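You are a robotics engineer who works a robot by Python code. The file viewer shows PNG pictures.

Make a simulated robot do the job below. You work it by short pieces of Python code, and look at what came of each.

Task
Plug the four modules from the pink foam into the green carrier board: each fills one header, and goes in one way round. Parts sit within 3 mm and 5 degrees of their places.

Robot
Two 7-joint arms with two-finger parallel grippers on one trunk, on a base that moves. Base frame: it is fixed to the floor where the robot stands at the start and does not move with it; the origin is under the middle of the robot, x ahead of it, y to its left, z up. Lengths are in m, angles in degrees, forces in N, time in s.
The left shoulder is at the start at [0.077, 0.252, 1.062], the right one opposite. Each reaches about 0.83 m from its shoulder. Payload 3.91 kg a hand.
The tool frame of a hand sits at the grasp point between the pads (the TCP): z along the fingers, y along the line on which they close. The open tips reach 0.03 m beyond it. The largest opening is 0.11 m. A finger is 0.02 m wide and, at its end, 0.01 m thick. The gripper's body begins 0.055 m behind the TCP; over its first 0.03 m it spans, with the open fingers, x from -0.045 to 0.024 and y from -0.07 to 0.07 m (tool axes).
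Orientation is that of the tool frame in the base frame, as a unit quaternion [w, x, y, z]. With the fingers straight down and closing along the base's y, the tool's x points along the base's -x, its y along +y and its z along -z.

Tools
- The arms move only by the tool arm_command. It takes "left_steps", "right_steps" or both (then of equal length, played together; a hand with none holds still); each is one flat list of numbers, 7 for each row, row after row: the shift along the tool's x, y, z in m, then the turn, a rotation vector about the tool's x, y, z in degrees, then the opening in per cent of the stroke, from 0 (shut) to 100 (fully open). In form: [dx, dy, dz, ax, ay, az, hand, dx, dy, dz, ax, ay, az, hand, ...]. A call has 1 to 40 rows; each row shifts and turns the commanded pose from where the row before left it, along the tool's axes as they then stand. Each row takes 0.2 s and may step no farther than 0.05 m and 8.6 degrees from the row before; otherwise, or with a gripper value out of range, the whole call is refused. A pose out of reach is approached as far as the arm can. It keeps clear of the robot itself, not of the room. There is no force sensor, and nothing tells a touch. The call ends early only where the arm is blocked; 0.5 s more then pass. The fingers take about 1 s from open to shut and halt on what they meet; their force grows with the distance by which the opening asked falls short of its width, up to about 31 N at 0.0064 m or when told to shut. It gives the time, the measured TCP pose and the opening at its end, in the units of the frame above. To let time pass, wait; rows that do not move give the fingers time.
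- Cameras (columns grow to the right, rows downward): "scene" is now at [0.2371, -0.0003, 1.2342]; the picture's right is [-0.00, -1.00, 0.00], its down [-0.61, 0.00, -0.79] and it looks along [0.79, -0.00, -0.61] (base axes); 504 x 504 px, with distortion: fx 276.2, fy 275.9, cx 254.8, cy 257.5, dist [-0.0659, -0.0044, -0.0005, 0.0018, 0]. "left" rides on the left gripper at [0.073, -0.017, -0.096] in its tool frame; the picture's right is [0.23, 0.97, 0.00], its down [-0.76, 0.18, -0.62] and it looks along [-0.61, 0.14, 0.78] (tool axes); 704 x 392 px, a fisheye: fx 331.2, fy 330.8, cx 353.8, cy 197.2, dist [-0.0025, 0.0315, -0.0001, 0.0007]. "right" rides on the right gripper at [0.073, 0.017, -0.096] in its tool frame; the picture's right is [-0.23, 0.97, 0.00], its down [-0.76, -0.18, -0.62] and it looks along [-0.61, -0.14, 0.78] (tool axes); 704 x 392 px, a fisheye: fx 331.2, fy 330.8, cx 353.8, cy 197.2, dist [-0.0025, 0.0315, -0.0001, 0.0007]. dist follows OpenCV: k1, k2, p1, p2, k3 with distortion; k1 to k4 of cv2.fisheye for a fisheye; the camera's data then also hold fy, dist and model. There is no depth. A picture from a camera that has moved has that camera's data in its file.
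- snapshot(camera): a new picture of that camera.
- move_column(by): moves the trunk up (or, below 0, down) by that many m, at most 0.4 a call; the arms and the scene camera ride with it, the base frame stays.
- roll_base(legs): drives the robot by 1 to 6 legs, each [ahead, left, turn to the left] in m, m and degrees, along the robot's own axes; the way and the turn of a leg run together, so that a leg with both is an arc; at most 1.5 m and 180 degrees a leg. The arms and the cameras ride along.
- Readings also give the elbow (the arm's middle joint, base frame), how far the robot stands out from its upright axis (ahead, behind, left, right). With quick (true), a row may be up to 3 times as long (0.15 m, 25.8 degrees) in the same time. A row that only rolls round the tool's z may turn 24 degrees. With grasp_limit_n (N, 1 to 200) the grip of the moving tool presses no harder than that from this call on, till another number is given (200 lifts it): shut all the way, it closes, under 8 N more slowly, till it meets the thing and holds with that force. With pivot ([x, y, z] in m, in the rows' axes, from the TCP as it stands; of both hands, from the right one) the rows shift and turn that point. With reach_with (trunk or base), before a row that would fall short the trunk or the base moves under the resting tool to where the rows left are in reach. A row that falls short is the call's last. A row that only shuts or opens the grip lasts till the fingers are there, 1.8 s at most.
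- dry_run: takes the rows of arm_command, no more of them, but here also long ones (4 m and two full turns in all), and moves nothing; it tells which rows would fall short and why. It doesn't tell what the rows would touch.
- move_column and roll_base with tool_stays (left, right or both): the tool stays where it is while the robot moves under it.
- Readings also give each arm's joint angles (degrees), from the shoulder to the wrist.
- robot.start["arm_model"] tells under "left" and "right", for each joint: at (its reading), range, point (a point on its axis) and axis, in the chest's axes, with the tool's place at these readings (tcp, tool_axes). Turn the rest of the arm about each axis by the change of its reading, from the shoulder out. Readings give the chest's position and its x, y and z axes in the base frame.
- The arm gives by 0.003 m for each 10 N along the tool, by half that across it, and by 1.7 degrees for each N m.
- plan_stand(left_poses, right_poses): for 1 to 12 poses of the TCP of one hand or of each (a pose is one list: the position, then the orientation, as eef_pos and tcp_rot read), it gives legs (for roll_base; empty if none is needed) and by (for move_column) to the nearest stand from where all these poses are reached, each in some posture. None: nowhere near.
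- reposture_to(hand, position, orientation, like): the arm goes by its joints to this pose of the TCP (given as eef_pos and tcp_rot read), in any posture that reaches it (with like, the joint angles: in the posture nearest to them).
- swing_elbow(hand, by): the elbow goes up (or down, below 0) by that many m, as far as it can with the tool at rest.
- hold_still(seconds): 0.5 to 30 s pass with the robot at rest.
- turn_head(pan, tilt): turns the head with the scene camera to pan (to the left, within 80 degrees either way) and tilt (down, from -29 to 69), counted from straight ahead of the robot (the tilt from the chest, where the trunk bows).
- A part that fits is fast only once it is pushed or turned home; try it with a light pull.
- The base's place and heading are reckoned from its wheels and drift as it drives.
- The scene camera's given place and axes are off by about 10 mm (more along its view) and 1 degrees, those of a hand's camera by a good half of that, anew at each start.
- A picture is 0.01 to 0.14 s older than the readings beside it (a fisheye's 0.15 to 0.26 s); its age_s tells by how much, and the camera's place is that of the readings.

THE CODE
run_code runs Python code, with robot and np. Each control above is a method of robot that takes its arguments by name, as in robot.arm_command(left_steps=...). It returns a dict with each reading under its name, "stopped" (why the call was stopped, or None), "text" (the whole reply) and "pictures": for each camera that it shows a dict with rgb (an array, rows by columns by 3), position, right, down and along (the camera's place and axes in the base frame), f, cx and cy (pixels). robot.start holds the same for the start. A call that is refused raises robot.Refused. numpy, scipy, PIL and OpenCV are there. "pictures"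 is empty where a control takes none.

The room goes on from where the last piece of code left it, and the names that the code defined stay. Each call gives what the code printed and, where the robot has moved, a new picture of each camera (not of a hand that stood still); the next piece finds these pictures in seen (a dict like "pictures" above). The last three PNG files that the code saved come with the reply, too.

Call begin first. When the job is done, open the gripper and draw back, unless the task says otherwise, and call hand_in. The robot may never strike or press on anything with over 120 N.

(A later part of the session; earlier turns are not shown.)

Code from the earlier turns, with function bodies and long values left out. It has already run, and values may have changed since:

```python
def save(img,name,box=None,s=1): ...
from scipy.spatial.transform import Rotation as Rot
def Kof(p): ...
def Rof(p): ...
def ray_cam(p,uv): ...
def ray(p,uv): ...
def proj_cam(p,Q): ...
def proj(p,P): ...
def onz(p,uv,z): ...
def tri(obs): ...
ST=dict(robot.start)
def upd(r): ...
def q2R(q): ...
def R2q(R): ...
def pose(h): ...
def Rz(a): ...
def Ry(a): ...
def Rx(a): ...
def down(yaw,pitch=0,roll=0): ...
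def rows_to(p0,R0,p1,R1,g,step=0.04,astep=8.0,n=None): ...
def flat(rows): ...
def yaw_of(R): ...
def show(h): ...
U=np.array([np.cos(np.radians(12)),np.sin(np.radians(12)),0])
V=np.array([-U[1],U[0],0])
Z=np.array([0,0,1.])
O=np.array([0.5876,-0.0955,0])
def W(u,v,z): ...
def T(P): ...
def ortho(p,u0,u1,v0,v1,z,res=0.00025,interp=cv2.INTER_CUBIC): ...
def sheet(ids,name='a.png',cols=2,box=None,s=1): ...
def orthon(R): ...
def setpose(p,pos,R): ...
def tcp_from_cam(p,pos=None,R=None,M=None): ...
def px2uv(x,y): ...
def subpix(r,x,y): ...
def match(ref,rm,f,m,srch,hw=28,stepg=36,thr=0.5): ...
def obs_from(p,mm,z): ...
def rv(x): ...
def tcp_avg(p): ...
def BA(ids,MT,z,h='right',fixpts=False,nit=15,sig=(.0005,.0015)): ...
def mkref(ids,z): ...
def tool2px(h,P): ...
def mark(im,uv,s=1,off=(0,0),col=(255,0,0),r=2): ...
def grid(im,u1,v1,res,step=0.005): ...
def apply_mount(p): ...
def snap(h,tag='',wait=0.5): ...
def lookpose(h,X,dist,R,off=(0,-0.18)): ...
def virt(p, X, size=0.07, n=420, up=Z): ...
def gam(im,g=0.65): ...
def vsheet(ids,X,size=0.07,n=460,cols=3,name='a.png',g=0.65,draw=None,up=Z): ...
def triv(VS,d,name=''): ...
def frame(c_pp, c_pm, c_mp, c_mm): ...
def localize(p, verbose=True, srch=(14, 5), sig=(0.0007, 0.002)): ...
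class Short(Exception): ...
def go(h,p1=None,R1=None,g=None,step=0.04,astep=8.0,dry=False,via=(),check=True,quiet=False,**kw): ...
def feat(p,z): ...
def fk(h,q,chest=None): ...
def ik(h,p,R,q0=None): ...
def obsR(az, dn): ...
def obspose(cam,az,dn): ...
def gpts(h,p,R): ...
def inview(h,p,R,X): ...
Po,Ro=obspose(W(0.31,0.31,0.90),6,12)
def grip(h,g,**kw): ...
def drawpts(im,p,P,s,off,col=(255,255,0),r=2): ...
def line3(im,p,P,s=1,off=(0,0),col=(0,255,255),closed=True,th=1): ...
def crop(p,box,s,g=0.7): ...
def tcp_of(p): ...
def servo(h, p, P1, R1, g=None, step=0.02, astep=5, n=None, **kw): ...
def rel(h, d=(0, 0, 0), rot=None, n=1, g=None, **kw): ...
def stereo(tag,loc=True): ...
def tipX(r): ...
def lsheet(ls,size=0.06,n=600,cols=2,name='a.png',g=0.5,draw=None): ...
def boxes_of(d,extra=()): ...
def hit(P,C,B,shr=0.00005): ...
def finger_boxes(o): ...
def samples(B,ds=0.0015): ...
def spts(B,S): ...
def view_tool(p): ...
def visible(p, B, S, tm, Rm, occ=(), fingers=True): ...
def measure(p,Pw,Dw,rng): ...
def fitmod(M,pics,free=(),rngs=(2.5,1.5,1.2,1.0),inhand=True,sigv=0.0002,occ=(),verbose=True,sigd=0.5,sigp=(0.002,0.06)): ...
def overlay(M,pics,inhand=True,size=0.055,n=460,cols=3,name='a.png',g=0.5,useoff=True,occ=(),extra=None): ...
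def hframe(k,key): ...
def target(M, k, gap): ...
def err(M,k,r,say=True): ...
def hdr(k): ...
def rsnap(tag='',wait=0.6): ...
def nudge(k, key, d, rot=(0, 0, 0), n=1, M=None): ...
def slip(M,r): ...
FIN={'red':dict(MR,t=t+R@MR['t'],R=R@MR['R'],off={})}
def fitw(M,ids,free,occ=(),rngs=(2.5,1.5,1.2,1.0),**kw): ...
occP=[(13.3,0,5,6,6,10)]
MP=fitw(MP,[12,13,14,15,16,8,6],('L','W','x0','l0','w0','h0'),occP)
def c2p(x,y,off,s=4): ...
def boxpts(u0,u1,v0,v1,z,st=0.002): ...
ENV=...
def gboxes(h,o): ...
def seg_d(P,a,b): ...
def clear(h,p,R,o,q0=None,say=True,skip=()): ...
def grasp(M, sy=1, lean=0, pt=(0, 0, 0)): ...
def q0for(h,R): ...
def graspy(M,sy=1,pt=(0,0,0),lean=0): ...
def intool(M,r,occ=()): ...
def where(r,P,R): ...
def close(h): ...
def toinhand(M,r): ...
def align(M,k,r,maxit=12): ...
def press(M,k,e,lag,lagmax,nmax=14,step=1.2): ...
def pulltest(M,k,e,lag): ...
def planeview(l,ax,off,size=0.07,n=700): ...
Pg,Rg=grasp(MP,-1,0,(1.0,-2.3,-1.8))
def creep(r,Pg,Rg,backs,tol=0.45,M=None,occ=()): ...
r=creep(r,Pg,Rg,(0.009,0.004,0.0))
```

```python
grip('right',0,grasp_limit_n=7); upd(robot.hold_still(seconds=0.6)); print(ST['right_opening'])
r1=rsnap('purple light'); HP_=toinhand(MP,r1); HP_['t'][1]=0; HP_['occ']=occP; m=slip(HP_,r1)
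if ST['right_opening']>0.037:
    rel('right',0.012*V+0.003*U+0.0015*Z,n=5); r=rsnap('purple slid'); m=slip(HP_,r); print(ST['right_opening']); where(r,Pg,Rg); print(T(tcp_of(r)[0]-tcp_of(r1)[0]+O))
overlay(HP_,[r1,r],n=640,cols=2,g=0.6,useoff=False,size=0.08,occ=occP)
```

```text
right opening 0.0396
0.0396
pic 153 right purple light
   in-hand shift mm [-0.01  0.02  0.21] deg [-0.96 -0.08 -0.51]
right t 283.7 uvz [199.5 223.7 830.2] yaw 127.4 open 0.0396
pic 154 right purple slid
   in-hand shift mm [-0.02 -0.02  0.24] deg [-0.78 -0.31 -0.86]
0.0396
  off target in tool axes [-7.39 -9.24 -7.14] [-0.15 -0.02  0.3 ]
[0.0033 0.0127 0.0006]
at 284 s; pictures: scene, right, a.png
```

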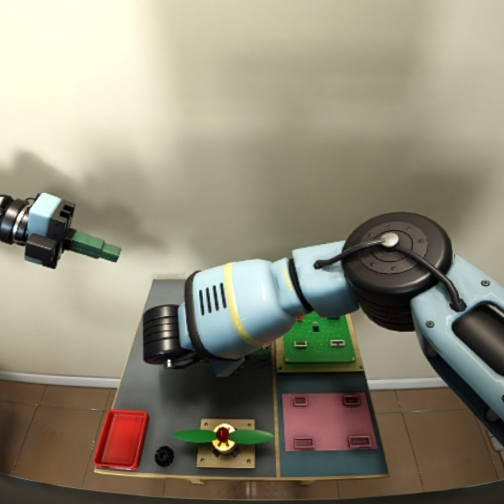

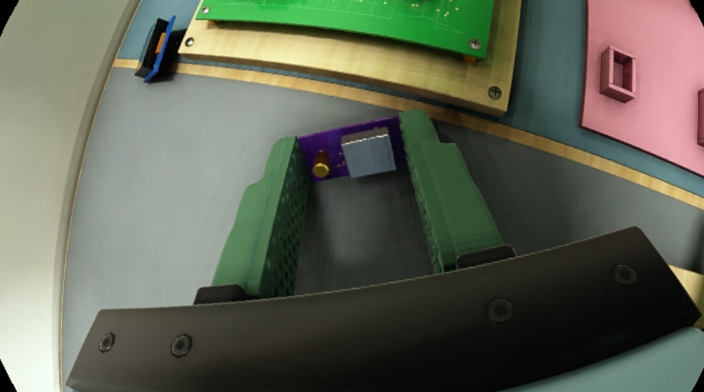

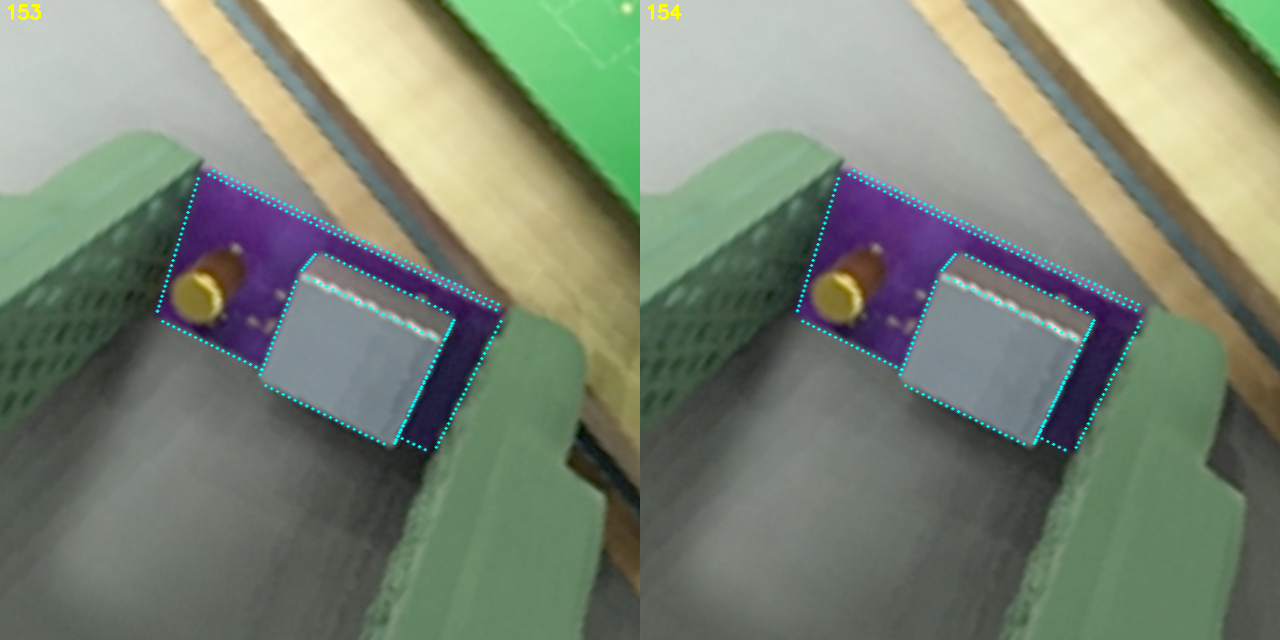

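```python
rel('right',-0.001*Z,n=2); r=rsnap('purple down')
t,R=tcp_of(r); MP2=dict(MP,t=t+R@HP_['t'],R=R@HP_['R']); print(T(MP2['t'])); MP2['t'][2]=MP['t'][2]
grip('right',43,grasp_limit_n=200); r=rsnap('purple free'); intool(MP2,r,occP)
Pg,Rg=grasp(MP2,-1,0,(0,-3.6,-3.4)); clear('right',Pg,Rg,0.047); where(r,Pg,Rg)
r=creep(r,Pg,Rg,(0.0,),tol=0.6); intool(MP2,r,occP)
overlay(MP2,[r],inhand=False,n=700,cols=1,g=0.6,useoff=False,size=0.08,occ=occP)
```

```text
right t 285.0 uvz [200.1 222.9 829.2] yaw 127.4 open 0.0396
pic 155 right purple down
[0.2077 0.2078 0.8094]
right opening 0.0474
pic 156 right purple free
  fit shift [ 0.17 -0.19 -0.86] module in tool [-2.07 -0.07 26.88] axis z [-0.008  0.007 -1.   ] axis x [ 0.007 -1.    -0.007]
right ik 0.0 [ 111.  -14. -119.   79. -104.  102.  160.] table 1.1 umax 0.255 {'wood': (7.9, 1), 'board': (23.3, 1)}
  off target in tool axes [-1.97 -0.06 -1.48] [-0.17  0.04  0.34]
right t 287.5 uvz [199.4 220.8 830.8] yaw 127.3 open 0.0474
pic 157 right creep
  off target in tool axes [-0.18  0.69  0.06] [-0.08 -0.04  0.35]
right t 288.6 uvz [201.1 219.9 829.5] yaw 127.3 open 0.0474
pic 158 right creep
  off target in tool axes [0.79 0.22 0.93] [-0.07 -0.05  0.31]
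right t 289.9 uvz [201.2 221.8 831.4] yaw 127.3 open 0.0474
pic 159 right creep
  off target in tool axes [-0.5  -0.75 -0.3 ] [-0.13 -0.05  0.29]
  fit shift [ 0.05 -0.05 -0.7 ] module in tool [-3.5   0.69 25.46] axis z [-0.008  0.004 -1.   ] axis x [ 0.004 -1.    -0.004]
at 291 s; pictures: scene, right, a.png
```

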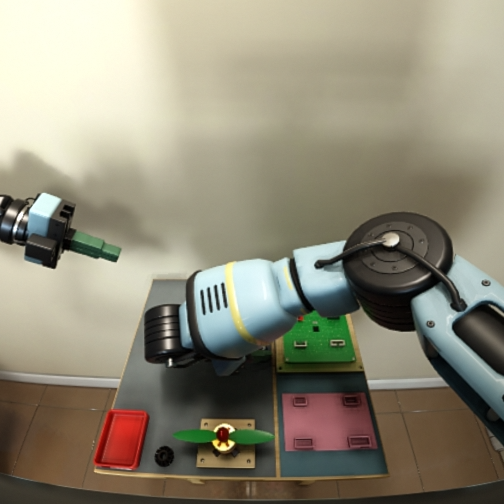

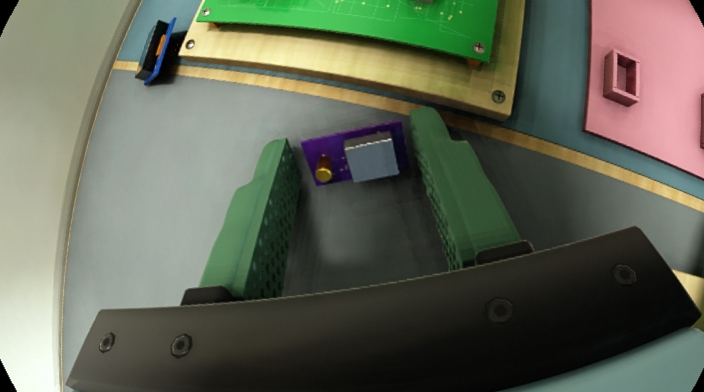

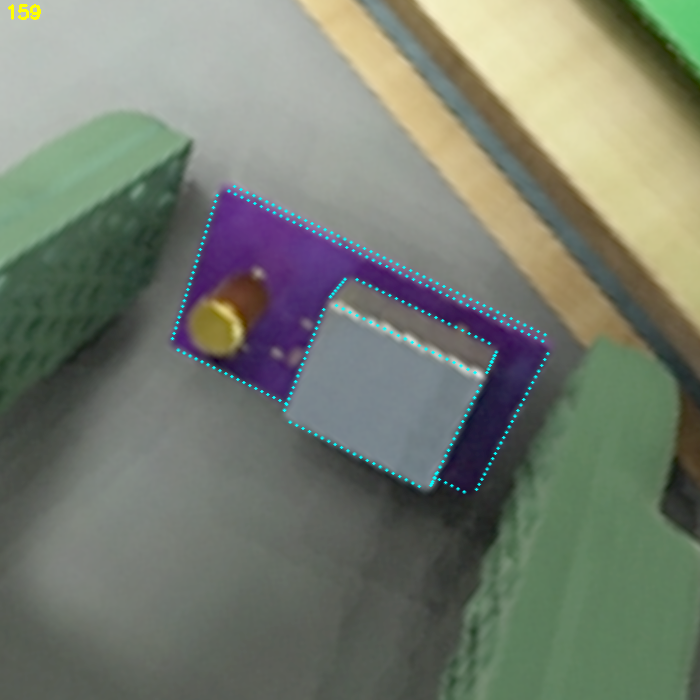

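```python
rel('right',0.0007*Rg[:,2]); r0=rsnap('purple'); where(r0,Pg,Rg)
close('right'); r=rsnap('purple gripped')
HPu=toinhand(MP2,r0); HPu['t'][1]=0; HPu['occ']=occP; print(HPu['t']); slip(HPu,r)
rel('right',0.015*Z-0.005*Rg[:,2],n=4); r2=rsnap('purple lifted'); slip(HPu,r2)
go('right',W(0.24,0.10,0.96),down(-200),via=[(pose('right')[0]+0.06*Z,Rg),(W(0.21,0.16,0.95),down(-225))])
r3=rsnap('purple up'); slip(HPu,r3)
overlay(HPu,[r,r3],n=640,cols=2,g=0.6,size=0.07,occ=occP)
```

```text
right t 290.8 uvz [201.2 221.8 831.4] yaw 127.3 open 0.0474
pic 160 right purple
  off target in tool axes [-0.41 -0.79 -0.36] [-0.13 -0.04  0.31]
right opening 0.0398
right opening 0.0388
pic 161 right purple gripped
[-0.0032  0.      0.025 ]
   in-hand shift mm [-0.58  0.16 -0.2 ] deg [ 0.71  0.94 -0.29]
right t 295.4 uvz [199.7 223.9 847.9] yaw 127.3 open 0.0388
pic 162 right purple lifted
   in-hand shift mm [-0.47  0.15 -0.41] deg [ 1.33  0.65 -0.37]
right t 298.9 uvz [240.4 101.9 960. ] yaw 160.2 err [0.4 1.9 0. ] 0.39 open 0.0388 q [119.1, 29.9, -95.3, 102.5, -87.1, 86.0, 104.0]
pic 163 right purple up
   in-hand shift mm [-0.71 -0.14  0.35] deg [ 0.35  0.37 -0.56]
at 299 s; pictures: scene, right, a.png
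```

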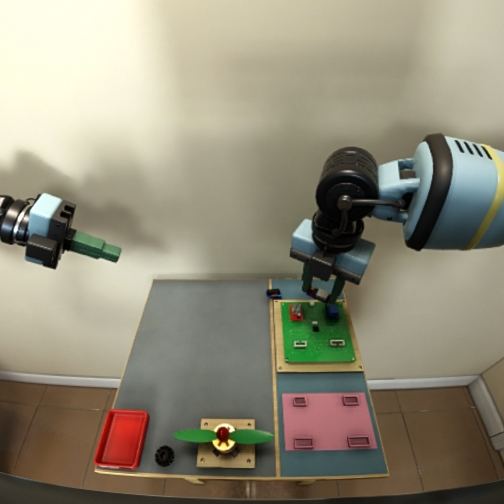

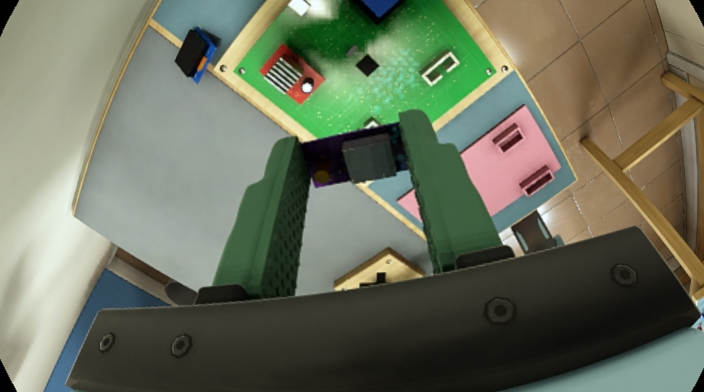

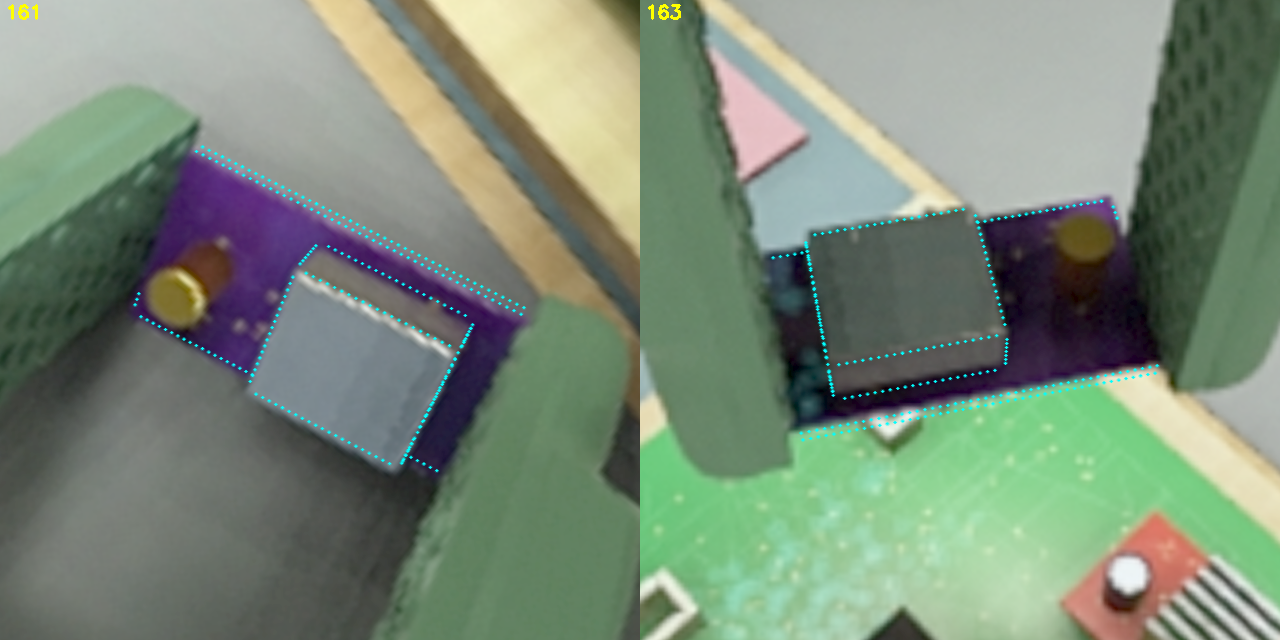

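```python
go('right',W(0.25,0.07,0.97),down(-130))
go('left',Po+0.012*Z,Ro,via=[(Po+0.07*Z+0.08*V,Ro)]); clear('left',*pose('left'),0)
LS=[];RS=[]
for yaw,z in [(-85,0.985),(-40,0.985),(5,0.985),(5,0.955)]:
    go('right',W(0.295,0.16,z),down(yaw),via=[(W(0.28,0.12,0.985),down(-85))] if not LS else ()); l,r=stereo('purple'); LS.append(l); RS.append(r)
VS=lsheet(LS)
HPu['t']=HPu['t']+np.array([-0.0005,0,0])
overlay(HPu,LS+RS[-2:],name='b.png',occ=occP)
```

```text
right t 301.7 uvz [250.4  69.7 970.4] yaw -130.3 err [ 0.4 -0.3  0.4] 0.45 open 0.0388 q [119.3, 34.6, -93.4, 102.9, -87.2, 87.9, 30.1]
left t 304.4 uvz [244.7 205.1 905.2] yaw -162.0 err [ 0.1  0.7 -1.7] 0.34 open 0.0003 q [63.8, 31.6, -55.5, 99.1, -72.1, 37.5, 29.3]
left ik 0.0 [ 64.  32. -56.  99. -72.  37.  29.] table 47.4 umax 0.346 {}
right t 306.5 uvz [294.4 159.6 986.4] yaw -84.8 err [-0.6 -0.4  1.4] 0.41 open 0.0388 q [119.8, 16.9, -91.7, 83.6, -86.1, 90.3, -16.9]
pic 164 left purple
pic 165 right purple
  loc 164 128 med px 0.18 d mm [-0.35  0.02  0.4 ] deg [ 0.07 -0.01 -0.02]
  loc 165 129 med px 0.21 d mm [ 0.16  0.13 -0.22] deg [ 0.04 -0.02  0.06]
right t 308.6 uvz [293.7 160.2 984.1] yaw -40.0 err [-1.3  0.2 -0.9] 0.12 open 0.0388 q [119.6, 16.9, -91.8, 83.4, -85.9, 89.9, -62.0]
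pic 166 left purple
pic 167 right purple
  loc 166 131 med px 0.20 d mm [-0.36 -0.1   0.28] deg [ 0.06  0.02 -0.02]
  loc 167 357 med px 0.11 d mm [0.34 0.34 0.69] deg [ 0.06 -0.01  0.16]
right t 310.6 uvz [295.8 160.6 986.6] yaw 5.3 err [0.8 0.6 1.6] 0.30 open 0.0388 q [118.7, 16.8, -90.4, 83.2, -87.0, 90.9, -107.0]
pic 168 left purple
pic 169 right purple
  loc 168 125 med px 0.19 d mm [-0.26 -0.08  0.33] deg [ 0.07  0.02 -0.03]
  loc 169 201 med px 0.11 d mm [0.26 0.33 0.4 ] deg [ 0.07 -0.02  0.07]
right t 311.7 uvz [295.4 161.  955.4] yaw 4.9 err [0.4 1.  0.4] 0.18 open 0.0388 q [116.0, 16.9, -91.9, 83.4, -89.3, 88.4, -106.7]
pic 170 left purple
pic 171 right purple
  loc 170 127 med px 0.20 d mm [-0.11  0.04  0.25] deg [ 0.09  0.01 -0.01]
  loc 171 223 med px 0.09 d mm [ 0.17 -0.13  0.41] deg [0.07 0.07 0.09]
at 312 s; pictures: scene, right, left, a.png, b.png
```

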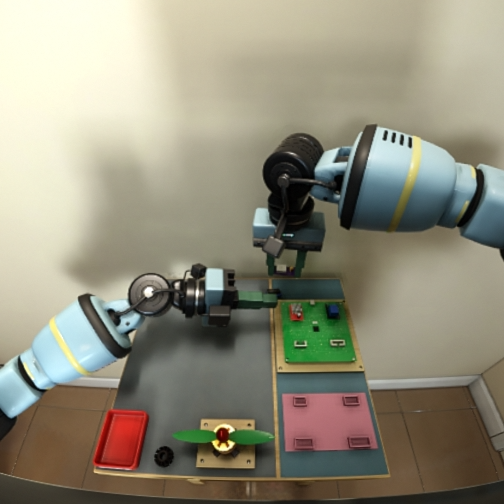

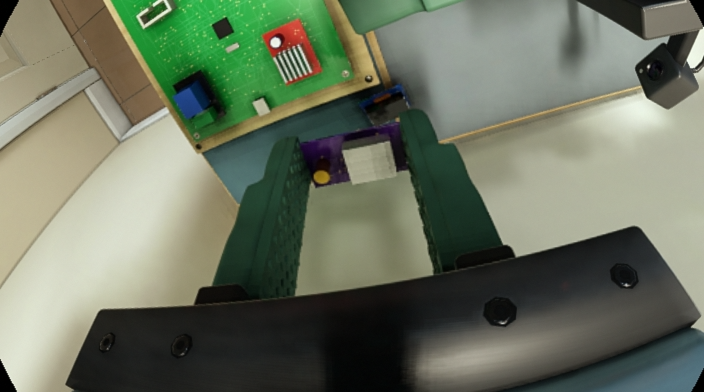

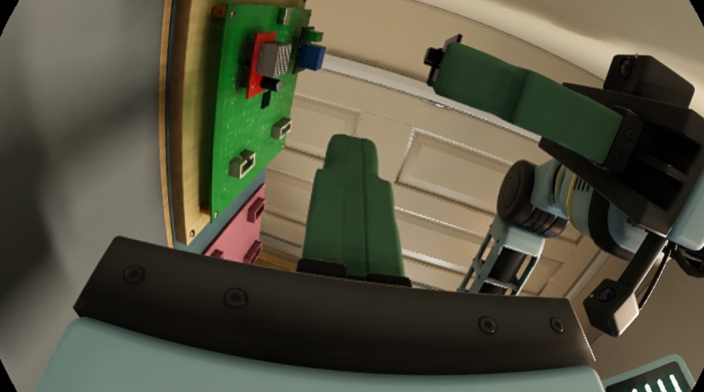

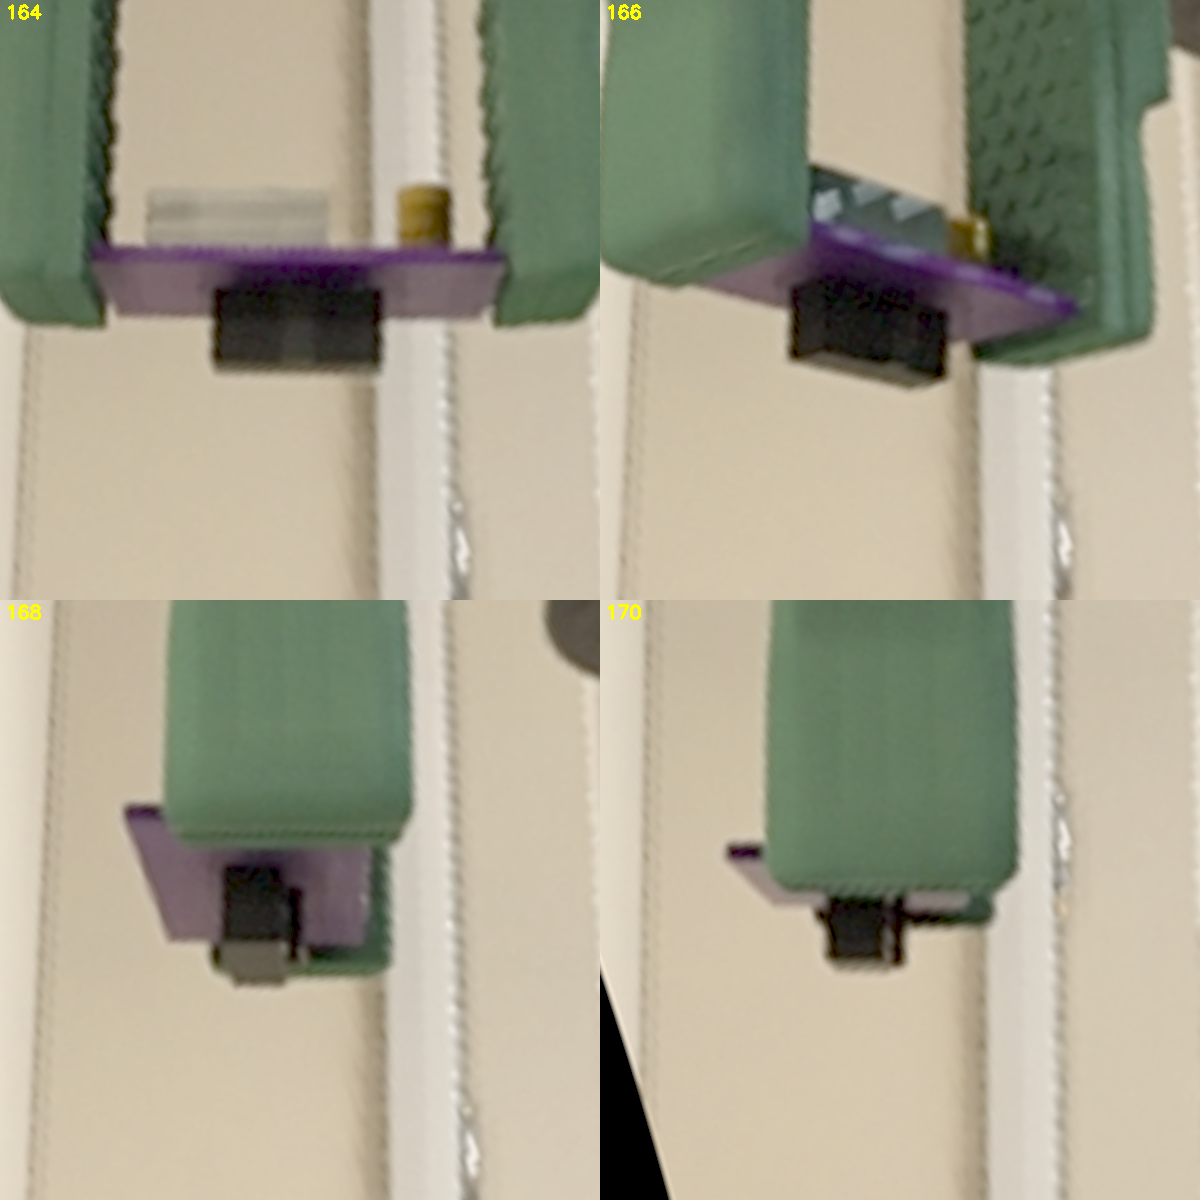

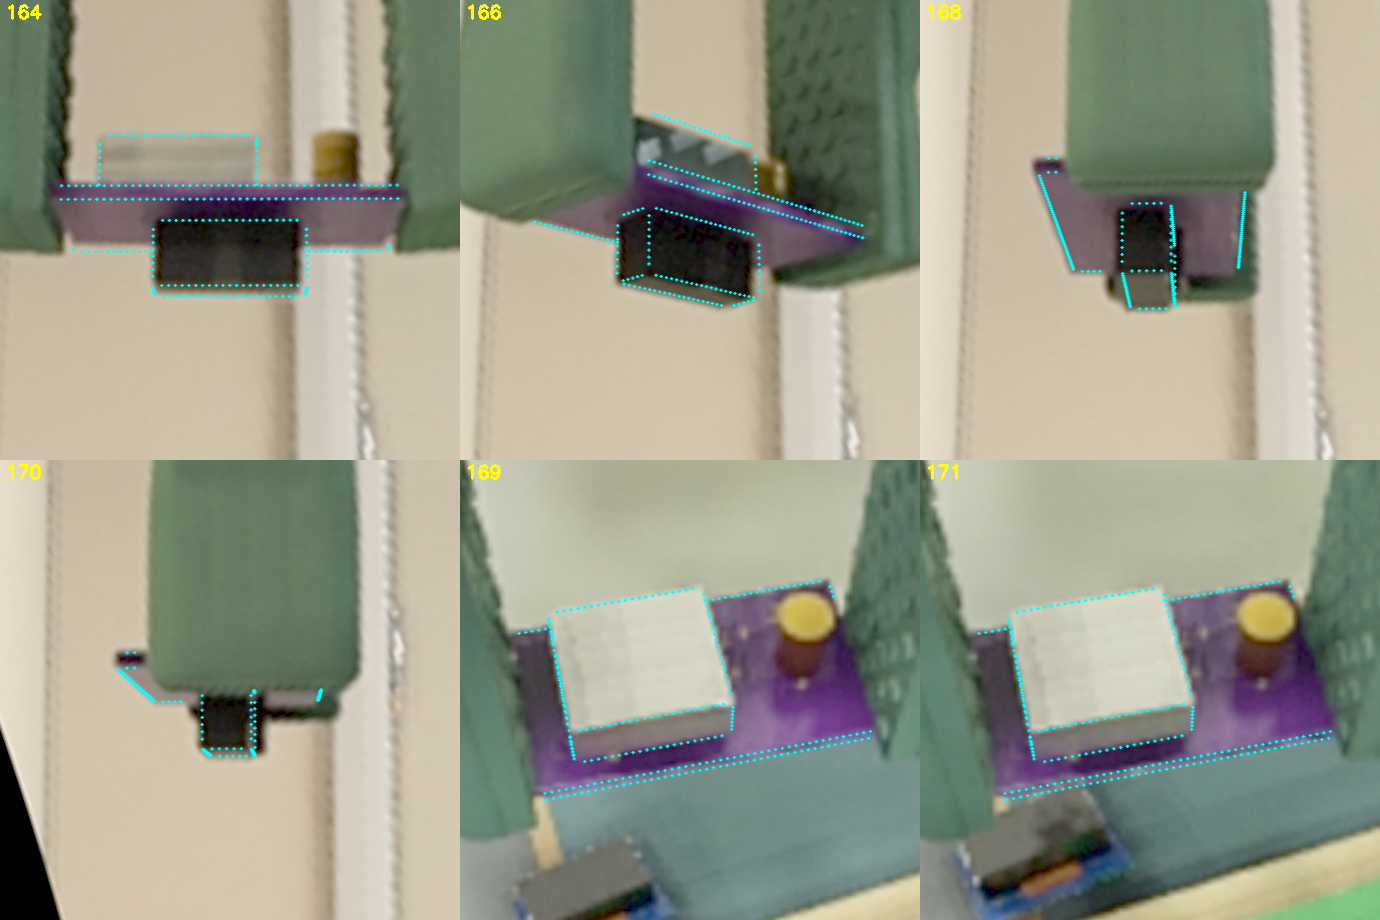

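```python
HPu['d']=dict(HPu['d'],pl=16.8,key=-1)
picsP=LS+RS
HPu=fitmod(HPu,picsP,free=('W','pl','pw','ph','x0','l0','w0','h0'),rngs=(1.5,1.2,1.0),sigd=0.3,occ=occP); print(HPu['t'],HPu['R'])
go('right',W(0.22,0.08,0.94),down(-168),via=[(W(0.25,0.09,0.955),down(-40))])
go('left',*obspose(W(0.30,0.36,0.91),6,12)); clear('left',*pose('left'),0)
P,R=target(HPu,'C',0.02); print(T(P),yaw_of(R)); clear('right',P,R,0.039)
go('right',P,R)
l,r=stereo('purple over C'); err(HPu,'C',r)
servo('right',r,*target(HPu,'C',0.007),step=0.005); l2,r2=stereo('purple over C'); err(HPu,'C',r2)
picsP+=[l,r,l2,r2]
HPu=fitmod(HPu,picsP,rngs=(1.5,1.2,1.0),occ=occP)
overlay(HPu,[l,r,l2,r2],extra=hdr('C'),n=640,cols=2,g=0.6,useoff=False,occ=occP)
overlay(HPu,LS+RS[-2:],name='b.png',occ=occP)
```

```text
n [126, 117, 40, 24, 116, 123, 121, 119] med px 0.21 dt [-0.24  0.06  0.07] sd [0.06 0.08 0.09] drot [ 1.03  0.61 -0.49] sd [0.17 0.12 0.11]
{'W': 21.6, 'pl': 16.81, 'pw': 5.45, 'ph': 7.87, 'x0': -5.86, 'l0': 18.42, 'w0': 15.99, 'h0': 6.96}
{164: [0.12, 0.12, 0.47], 166: [0.08, -0.04, -0.1], 168: [0.28, -0.01, -0.23], 170: [-0.05, -0.01, -0.05], 165: [0.0, 0.0, -0.0], 167: [0.0, -0.0, 0.0], 169: [-0.0, -0.0, -0.0], 171: [0.0, -0.0, 0.0]}
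[-0.0039  0.0001  0.025 ] [[ 0.0032 -0.9998  0.0173]
 [-1.     -0.0033 -0.0084]
 [ 0.0084 -0.0173 -0.9998]]
right t 317.0 uvz [221.1  78.2 938.2] yaw -167.5 err [ 1.1 -1.8 -1.8] 0.58 open 0.0388 q [114.2, 35.3, -92.7, 108.8, -91.6, 87.0, 72.7]
left t 317.9 uvz [235. 256. 908.] yaw -162.0 err [0.3 1.6 3.1] 0.31 open 0.0003 q [59.8, 38.3, -51.3, 102.6, -66.0, 40.1, 23.6]
left ik 0.0 [ 60.  38. -51. 102. -66.  40.  23.] table 49.5 umax 0.336 {}
[0.2009 0.1291 0.8858] -168.048890532155
right ik 0.0 [109.  28. -96. 109. -99.  83.  81.] table 56.3 umax 0.309 {'hC': (27.8, 1)}
right t 318.7 uvz [200.9 127.1 887.4] yaw -168.3 err [ 0.  -2.   1.6] 0.35 open 0.0388 q [110.4, 28.1, -97.0, 109.1, -98.3, 81.9, 82.0]
pic 172 left purple over C
pic 173 right purple over C
  loc 172 51 med px 0.20 d mm [0.14 0.23 0.24] deg [-0.02 -0.03  0.07]
  loc 173 204 med px 0.11 d mm [-0.24  0.11  0.21] deg [ 0.04  0.01 -0.07]
  plug end: along -1.64 across -0.13 height 20.71 mm | rot [-0.19 -0.31 -0.33]
right t 320.0 uvz [199.6 131.4 871.8] yaw -167.9 err [-1.3  2.3 -1. ] 0.38 open 0.0388
pic 174 left purple over C
pic 175 right purple over C
  loc 174 48 med px 0.24 d mm [0.13 0.59 0.13] deg [-0.07 -0.01  0.06]
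  loc 175 196 med px 0.11 d mm [-0.01 -0.57  0.02] deg [0.14 0.01 0.03]
  plug end: along 1.74 across 0.72 height 6.70 mm | rot [-0.21  0.25  0.17]
n [124, 114, 38, 26, 110, 118, 118, 115, 53, 110, 49, 118] med px 0.26 dt [ 0.08  0.02 -0.08] sd [0.05 0.02 0.07] drot [-0.1   0.02 -0.03] sd [0.13 0.11 0.09]
{}
{164: [0.11, 0.08, 0.37], 166: [0.14, -0.06, -0.19], 168: [0.36, -0.01, -0.28], 170: [0.04, 0.0, -0.11], 165: [0.0, 0.0, -0.0], 167: [0.0, -0.0, 0.0], 169: [0.0, -0.0, 0.0], 171: [0.0, -0.0, 0.0], 172: [-0.02, -0.03, 0.18], 173: [0.0, 0.0, -0.0], 174: [-0.05, -0.07, 0.3], 175: [0.0, -0.0, -0.0]}
at 321 s; pictures: scene, right, left, a.png, b.png
```

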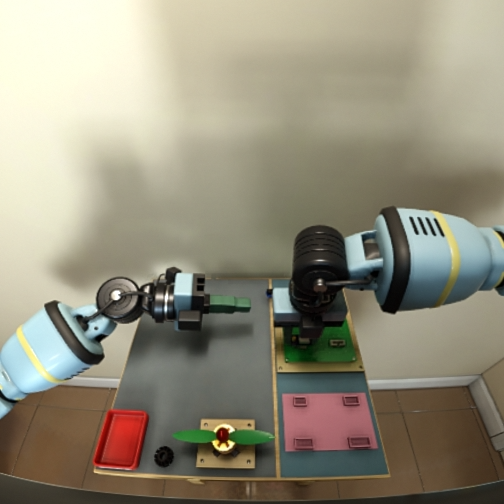

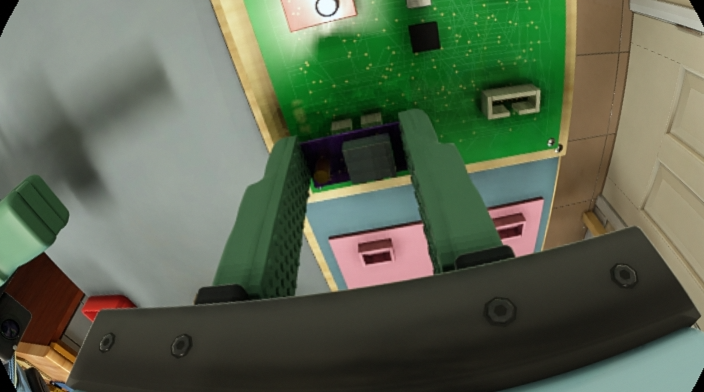

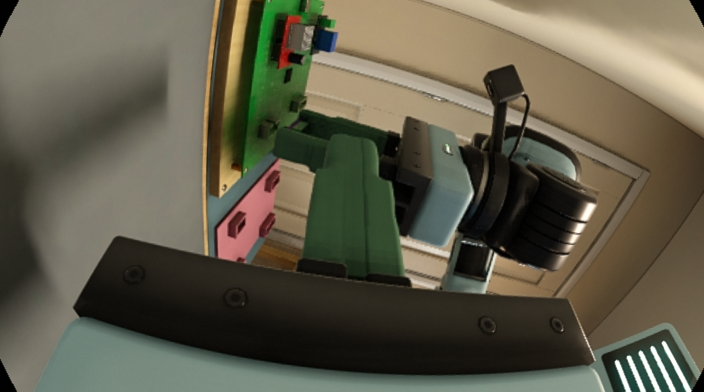

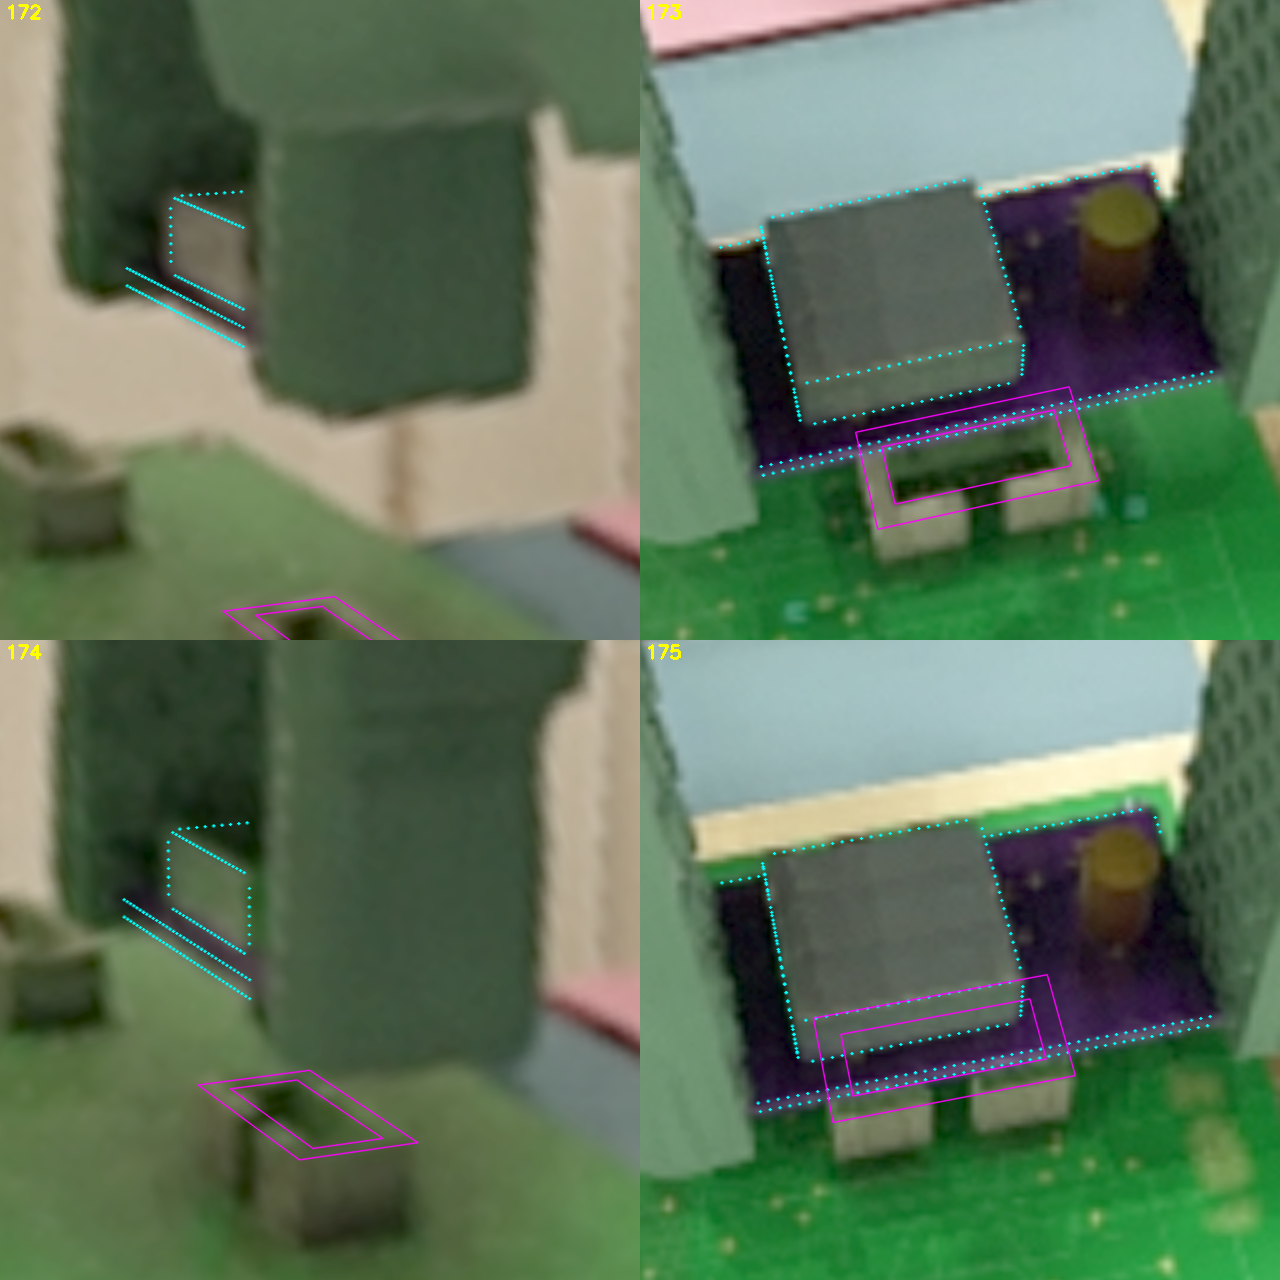

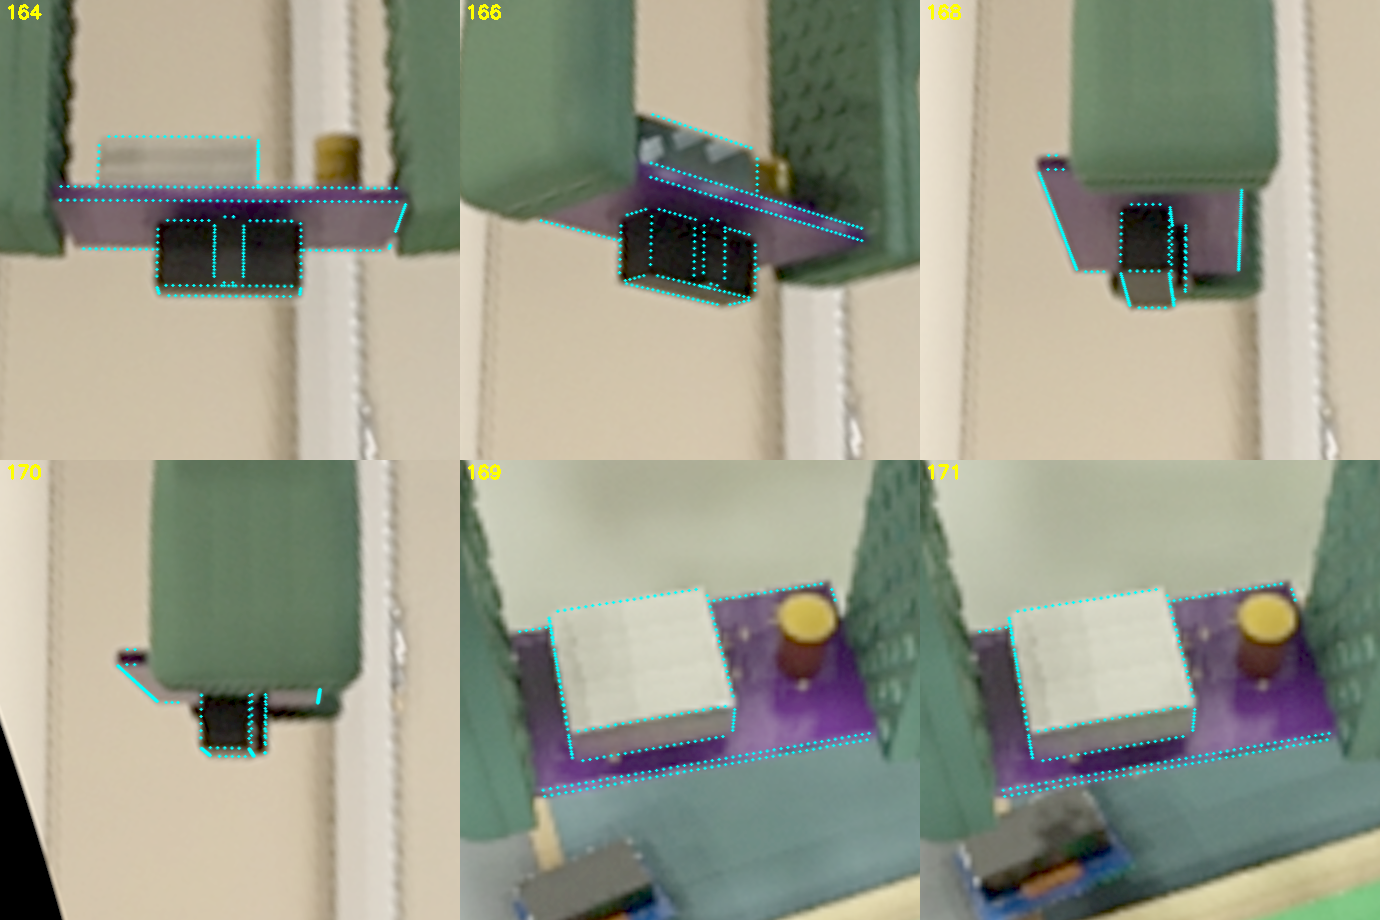

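```python
r,e=align(HPu,'C',r2); slip(HPu,r)
assert abs(e[0])<0.3 and abs(e[1])<0.2 and e[2]<1.2
r,e,lag=press(HPu,'C',e,0,8.0,nmax=16)
l,r=stereo('C in')
overlay(HPu,[l,r],extra=hdr('C'),n=640,cols=2,g=0.6,useoff=False,occ=occP)
```

```text
plug end: along 1.72 across 0.63 height 6.78 mm | rot [-0.31  0.27  0.14]
pic 176 right 
  plug end: along 0.07 across 0.01 height 3.80 mm | rot [-0.32  0.3   0.14]
pic 177 right 
  plug end: along 0.09 across -0.01 height 2.76 mm | rot [-0.33  0.3   0.13]
pic 178 right 
  plug end: along 0.10 across 0.02 height 1.77 mm | rot [-0.28  0.28  0.14]
pic 179 right 
  plug end: along 0.13 across -0.02 height 0.80 mm | rot [-0.26  0.22  0.12]
   in-hand shift mm [ 0.14  0.06 -0.18] deg [ 0.14  0.12 -0.08]
pic 180 right 
  plug end: along 0.20 across 0.16 height -0.54 mm | rot [-0.3   0.28  0.14]
   in-hand shift mm [ 0.16  0.06 -0.24] deg [ 0.07  0.18 -0.1 ]
lag mm -0.14
pic 181 right 
  plug end: along 0.24 across 0.17 height -1.43 mm | rot [-0.35  0.25  0.14]
   in-hand shift mm [ 0.17  0.06 -0.22] deg [ 0.12  0.19 -0.08]
lag mm 0.17
pic 182 right 
  plug end: along 0.24 across 0.17 height -1.54 mm | rot [-0.41  0.24  0.13]
   in-hand shift mm [ 0.1   0.07 -0.15] deg [ 0.22  0.25 -0.11]
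lag mm 1.25
pic 183 right 
  plug end: along 0.16 across 0.13 height -1.96 mm | rot [-0.35  0.26  0.11]
   in-hand shift mm [ 0.12  0.08 -0.15] deg [ 0.27  0.2  -0.12]
lag mm 2.03
pic 184 right 
  plug end: along 0.15 across 0.12 height -2.12 mm | rot [-0.15  0.29  0.14]
   in-hand shift mm [ 0.13  0.08 -0.17] deg [ 0.2   0.22 -0.12]
lag mm 3.07
pic 185 right 
  plug end: along 0.15 across 0.12 height -2.78 mm | rot [-0.14  0.21  0.14]
   in-hand shift mm [ 0.19  0.07 -0.25] deg [ 0.2   0.18 -0.15]
lag mm 3.61
pic 186 right 
  plug end: along 0.15 across 0.11 height -3.01 mm | rot [-0.15  0.23  0.14]
   in-hand shift mm [ 0.27  0.09 -0.36] deg [ 0.29  0.31 -0.09]
lag mm 4.59
pic 187 right 
  plug end: along 0.17 across 0.15 height -3.74 mm | rot [-0.19  0.33  0.17]
   in-hand shift mm [ 0.22  0.08 -0.32] deg [ 0.32  0.36 -0.14]
lag mm 5.06
pic 188 right 
  plug end: along 0.20 across 0.13 height -4.23 mm | rot [-0.41  0.27  0.13]
   in-hand shift mm [ 0.25  0.11 -0.36] deg [ 0.26  0.34 -0.14]
lag mm 5.77
pic 189 right 
  plug end: along 0.14 across 0.12 height -7.49 mm | rot [-0.37  0.28  0.12]
   in-hand shift mm [ 0.24  0.07 -0.31] deg [ 0.3   0.26 -0.13]
lag mm 3.71
pic 190 right 
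  plug end: along 0.15 across 0.11 height -8.05 mm | rot [-0.2   0.23  0.15]
   in-hand shift mm [ 0.27  0.12 -0.36] deg [ 0.32  0.35 -0.11]
lag mm 4.35
pic 191 right 
  plug end: along 0.14 across 0.12 height -8.06 mm | rot [-0.17  0.37  0.12]
   in-hand shift mm [ 0.25  0.09 -0.36] deg [ 0.34  0.19 -0.17]
lag mm 5.53
pic 192 right 
  plug end: along 0.16 across 0.10 height -8.15 mm | rot [-0.21  0.21  0.14]
   in-hand shift mm [ 0.16  0.08 -0.27] deg [ 0.42  0.23 -0.12]
lag mm 6.65
pic 193 right 
  plug end: along 0.17 across 0.08 height -8.20 mm | rot [-0.4   0.17  0.11]
   in-hand shift mm [ 0.22  0.08 -0.39] deg [ 0.42  0.13 -0.03]
lag mm 7.80
pic 194 right 
  plug end: along 0.14 across 0.01 height -8.53 mm | rot [-0.29  0.28  0.12]
   in-hand shift mm [ 0.19  0.11 -0.66] deg [ 0.95 -0.08  0.22]
lag mm 8.66
pic 195 left C in
pic 196 right C in
  loc 195 25 med px 0.24 d mm [-0.4  -0.17 -0.13] deg [ 0.03 -0.   -0.04]
  loc 196 176 med px 0.12 d mm [0.02 0.25 0.04] deg [ 0.2  -0.04  0.09]
at 343 s; pictures: scene, right, a.png
```

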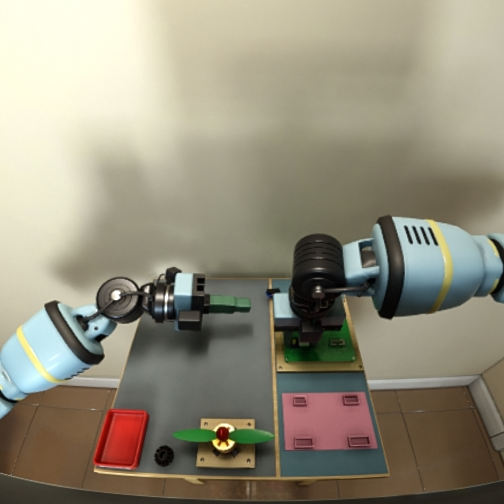

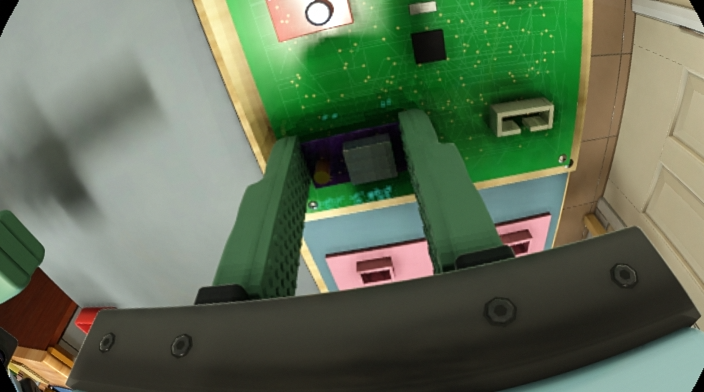

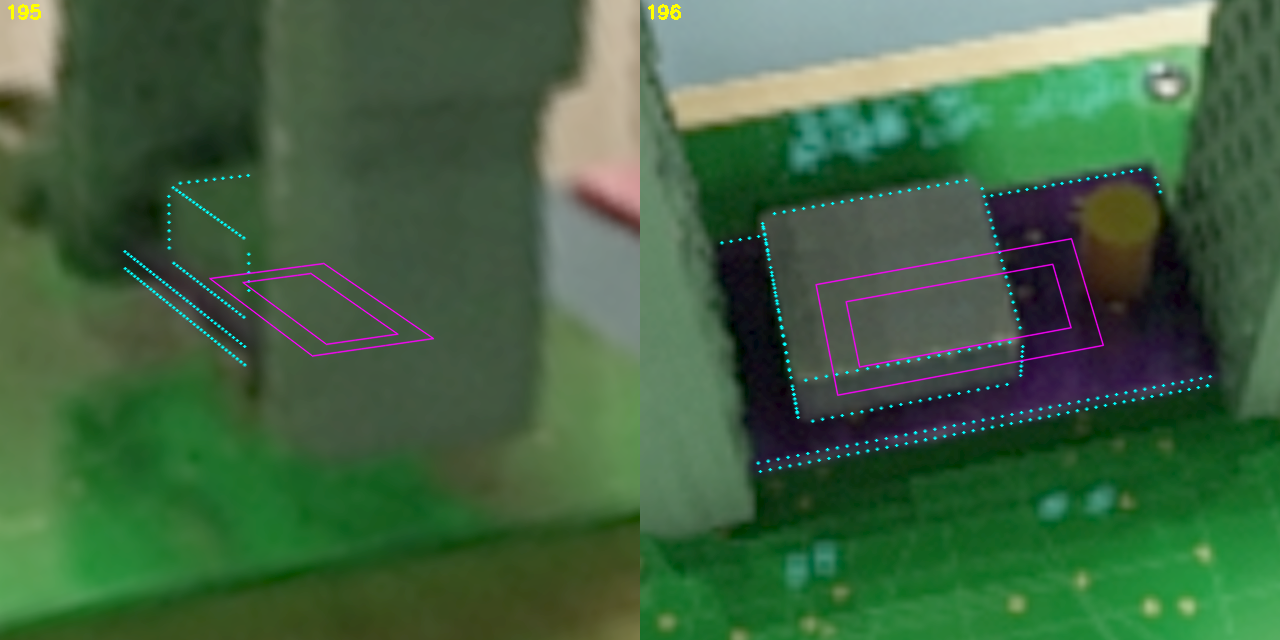

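```python
r,e,lag=pulltest(HPu,'C',e,lag)
assert e[2]<-7.8
m=slip(HPu,r); t,R=tcp_of(r); FIN['purple']=dict(HPu,t=t+R@(HPu['t']+np.array([0,0,-0.0004])),R=R@HPu['R'],off={})
grip('right',44)
rel('right',0.02*Z,n=3); rel('right',0.025*Z,n=2)
l,r=stereo('C done')
m=fitmod(FIN['purple'],[l,r],inhand=False,rngs=(1.5,1.0),occ=occP); print(T(m['t']),T(FIN['purple']['t']),m['R'][:,2])
overlay(FIN['purple'],[l,r],inhand=False,n=640,cols=2,g=0.6,occ=occP)
ENV['purple']=boxpts(.186,.209,.109,.150,.843); ENV.pop('hC')
```

```text
pic 197 right 
  plug end: along 0.13 across 0.03 height -8.56 mm | rot [-0.34  0.25  0.12]
lag mm 1.98
pic 198 right 
  plug end: along 0.12 across 0.03 height -8.52 mm | rot [-0.3   0.23  0.12]
lag mm 0.01
pic 199 right 
  plug end: along 0.11 across 0.03 height -8.50 mm | rot [-0.13  0.38  0.12]
lag mm -0.96
pic 200 right 
  plug end: along 0.11 across 0.05 height -8.52 mm | rot [-0.17  0.28  0.17]
lag mm -1.79
pic 201 right 
  plug end: along 0.11 across 0.03 height -8.49 mm | rot [-0.33  0.24  0.14]
lag mm 1.04
   in-hand shift mm [ 0.19  0.08 -0.64] deg [ 0.92 -0.01  0.25]
right opening 0.049
right t 351.7 uvz [201.6 128.8 876.6] yaw -167.8 open 0.049
right t 352.5 uvz [200.5 130.1 901.9] yaw -167.7 open 0.049
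pic 202 left C done
pic 203 right C done
  loc 202 34 med px 0.20 d mm [-0.39  0.25  0.38] deg [-0.03 -0.   -0.01]
  loc 203 197 med px 0.10 d mm [-0.47 -0.13  0.1 ] deg [ 0.07 -0.07 -0.03]
n [115, 117] med px 0.21 dt [ 0.29 -0.06  0.39] sd [0.18 0.21 0.22] drot [ 0.64 -0.44 -0.3 ] sd [0.43 0.34 0.27]
{}
{202: [-0.1, 0.0, -0.03], 203: [0.1, -0.0, 0.03]}
[0.1976 0.1293 0.833 ] [0.1973 0.1294 0.8326] [ 0.006  -0.0023  1.    ]
at 353 s; pictures: scene, right, a.png
```

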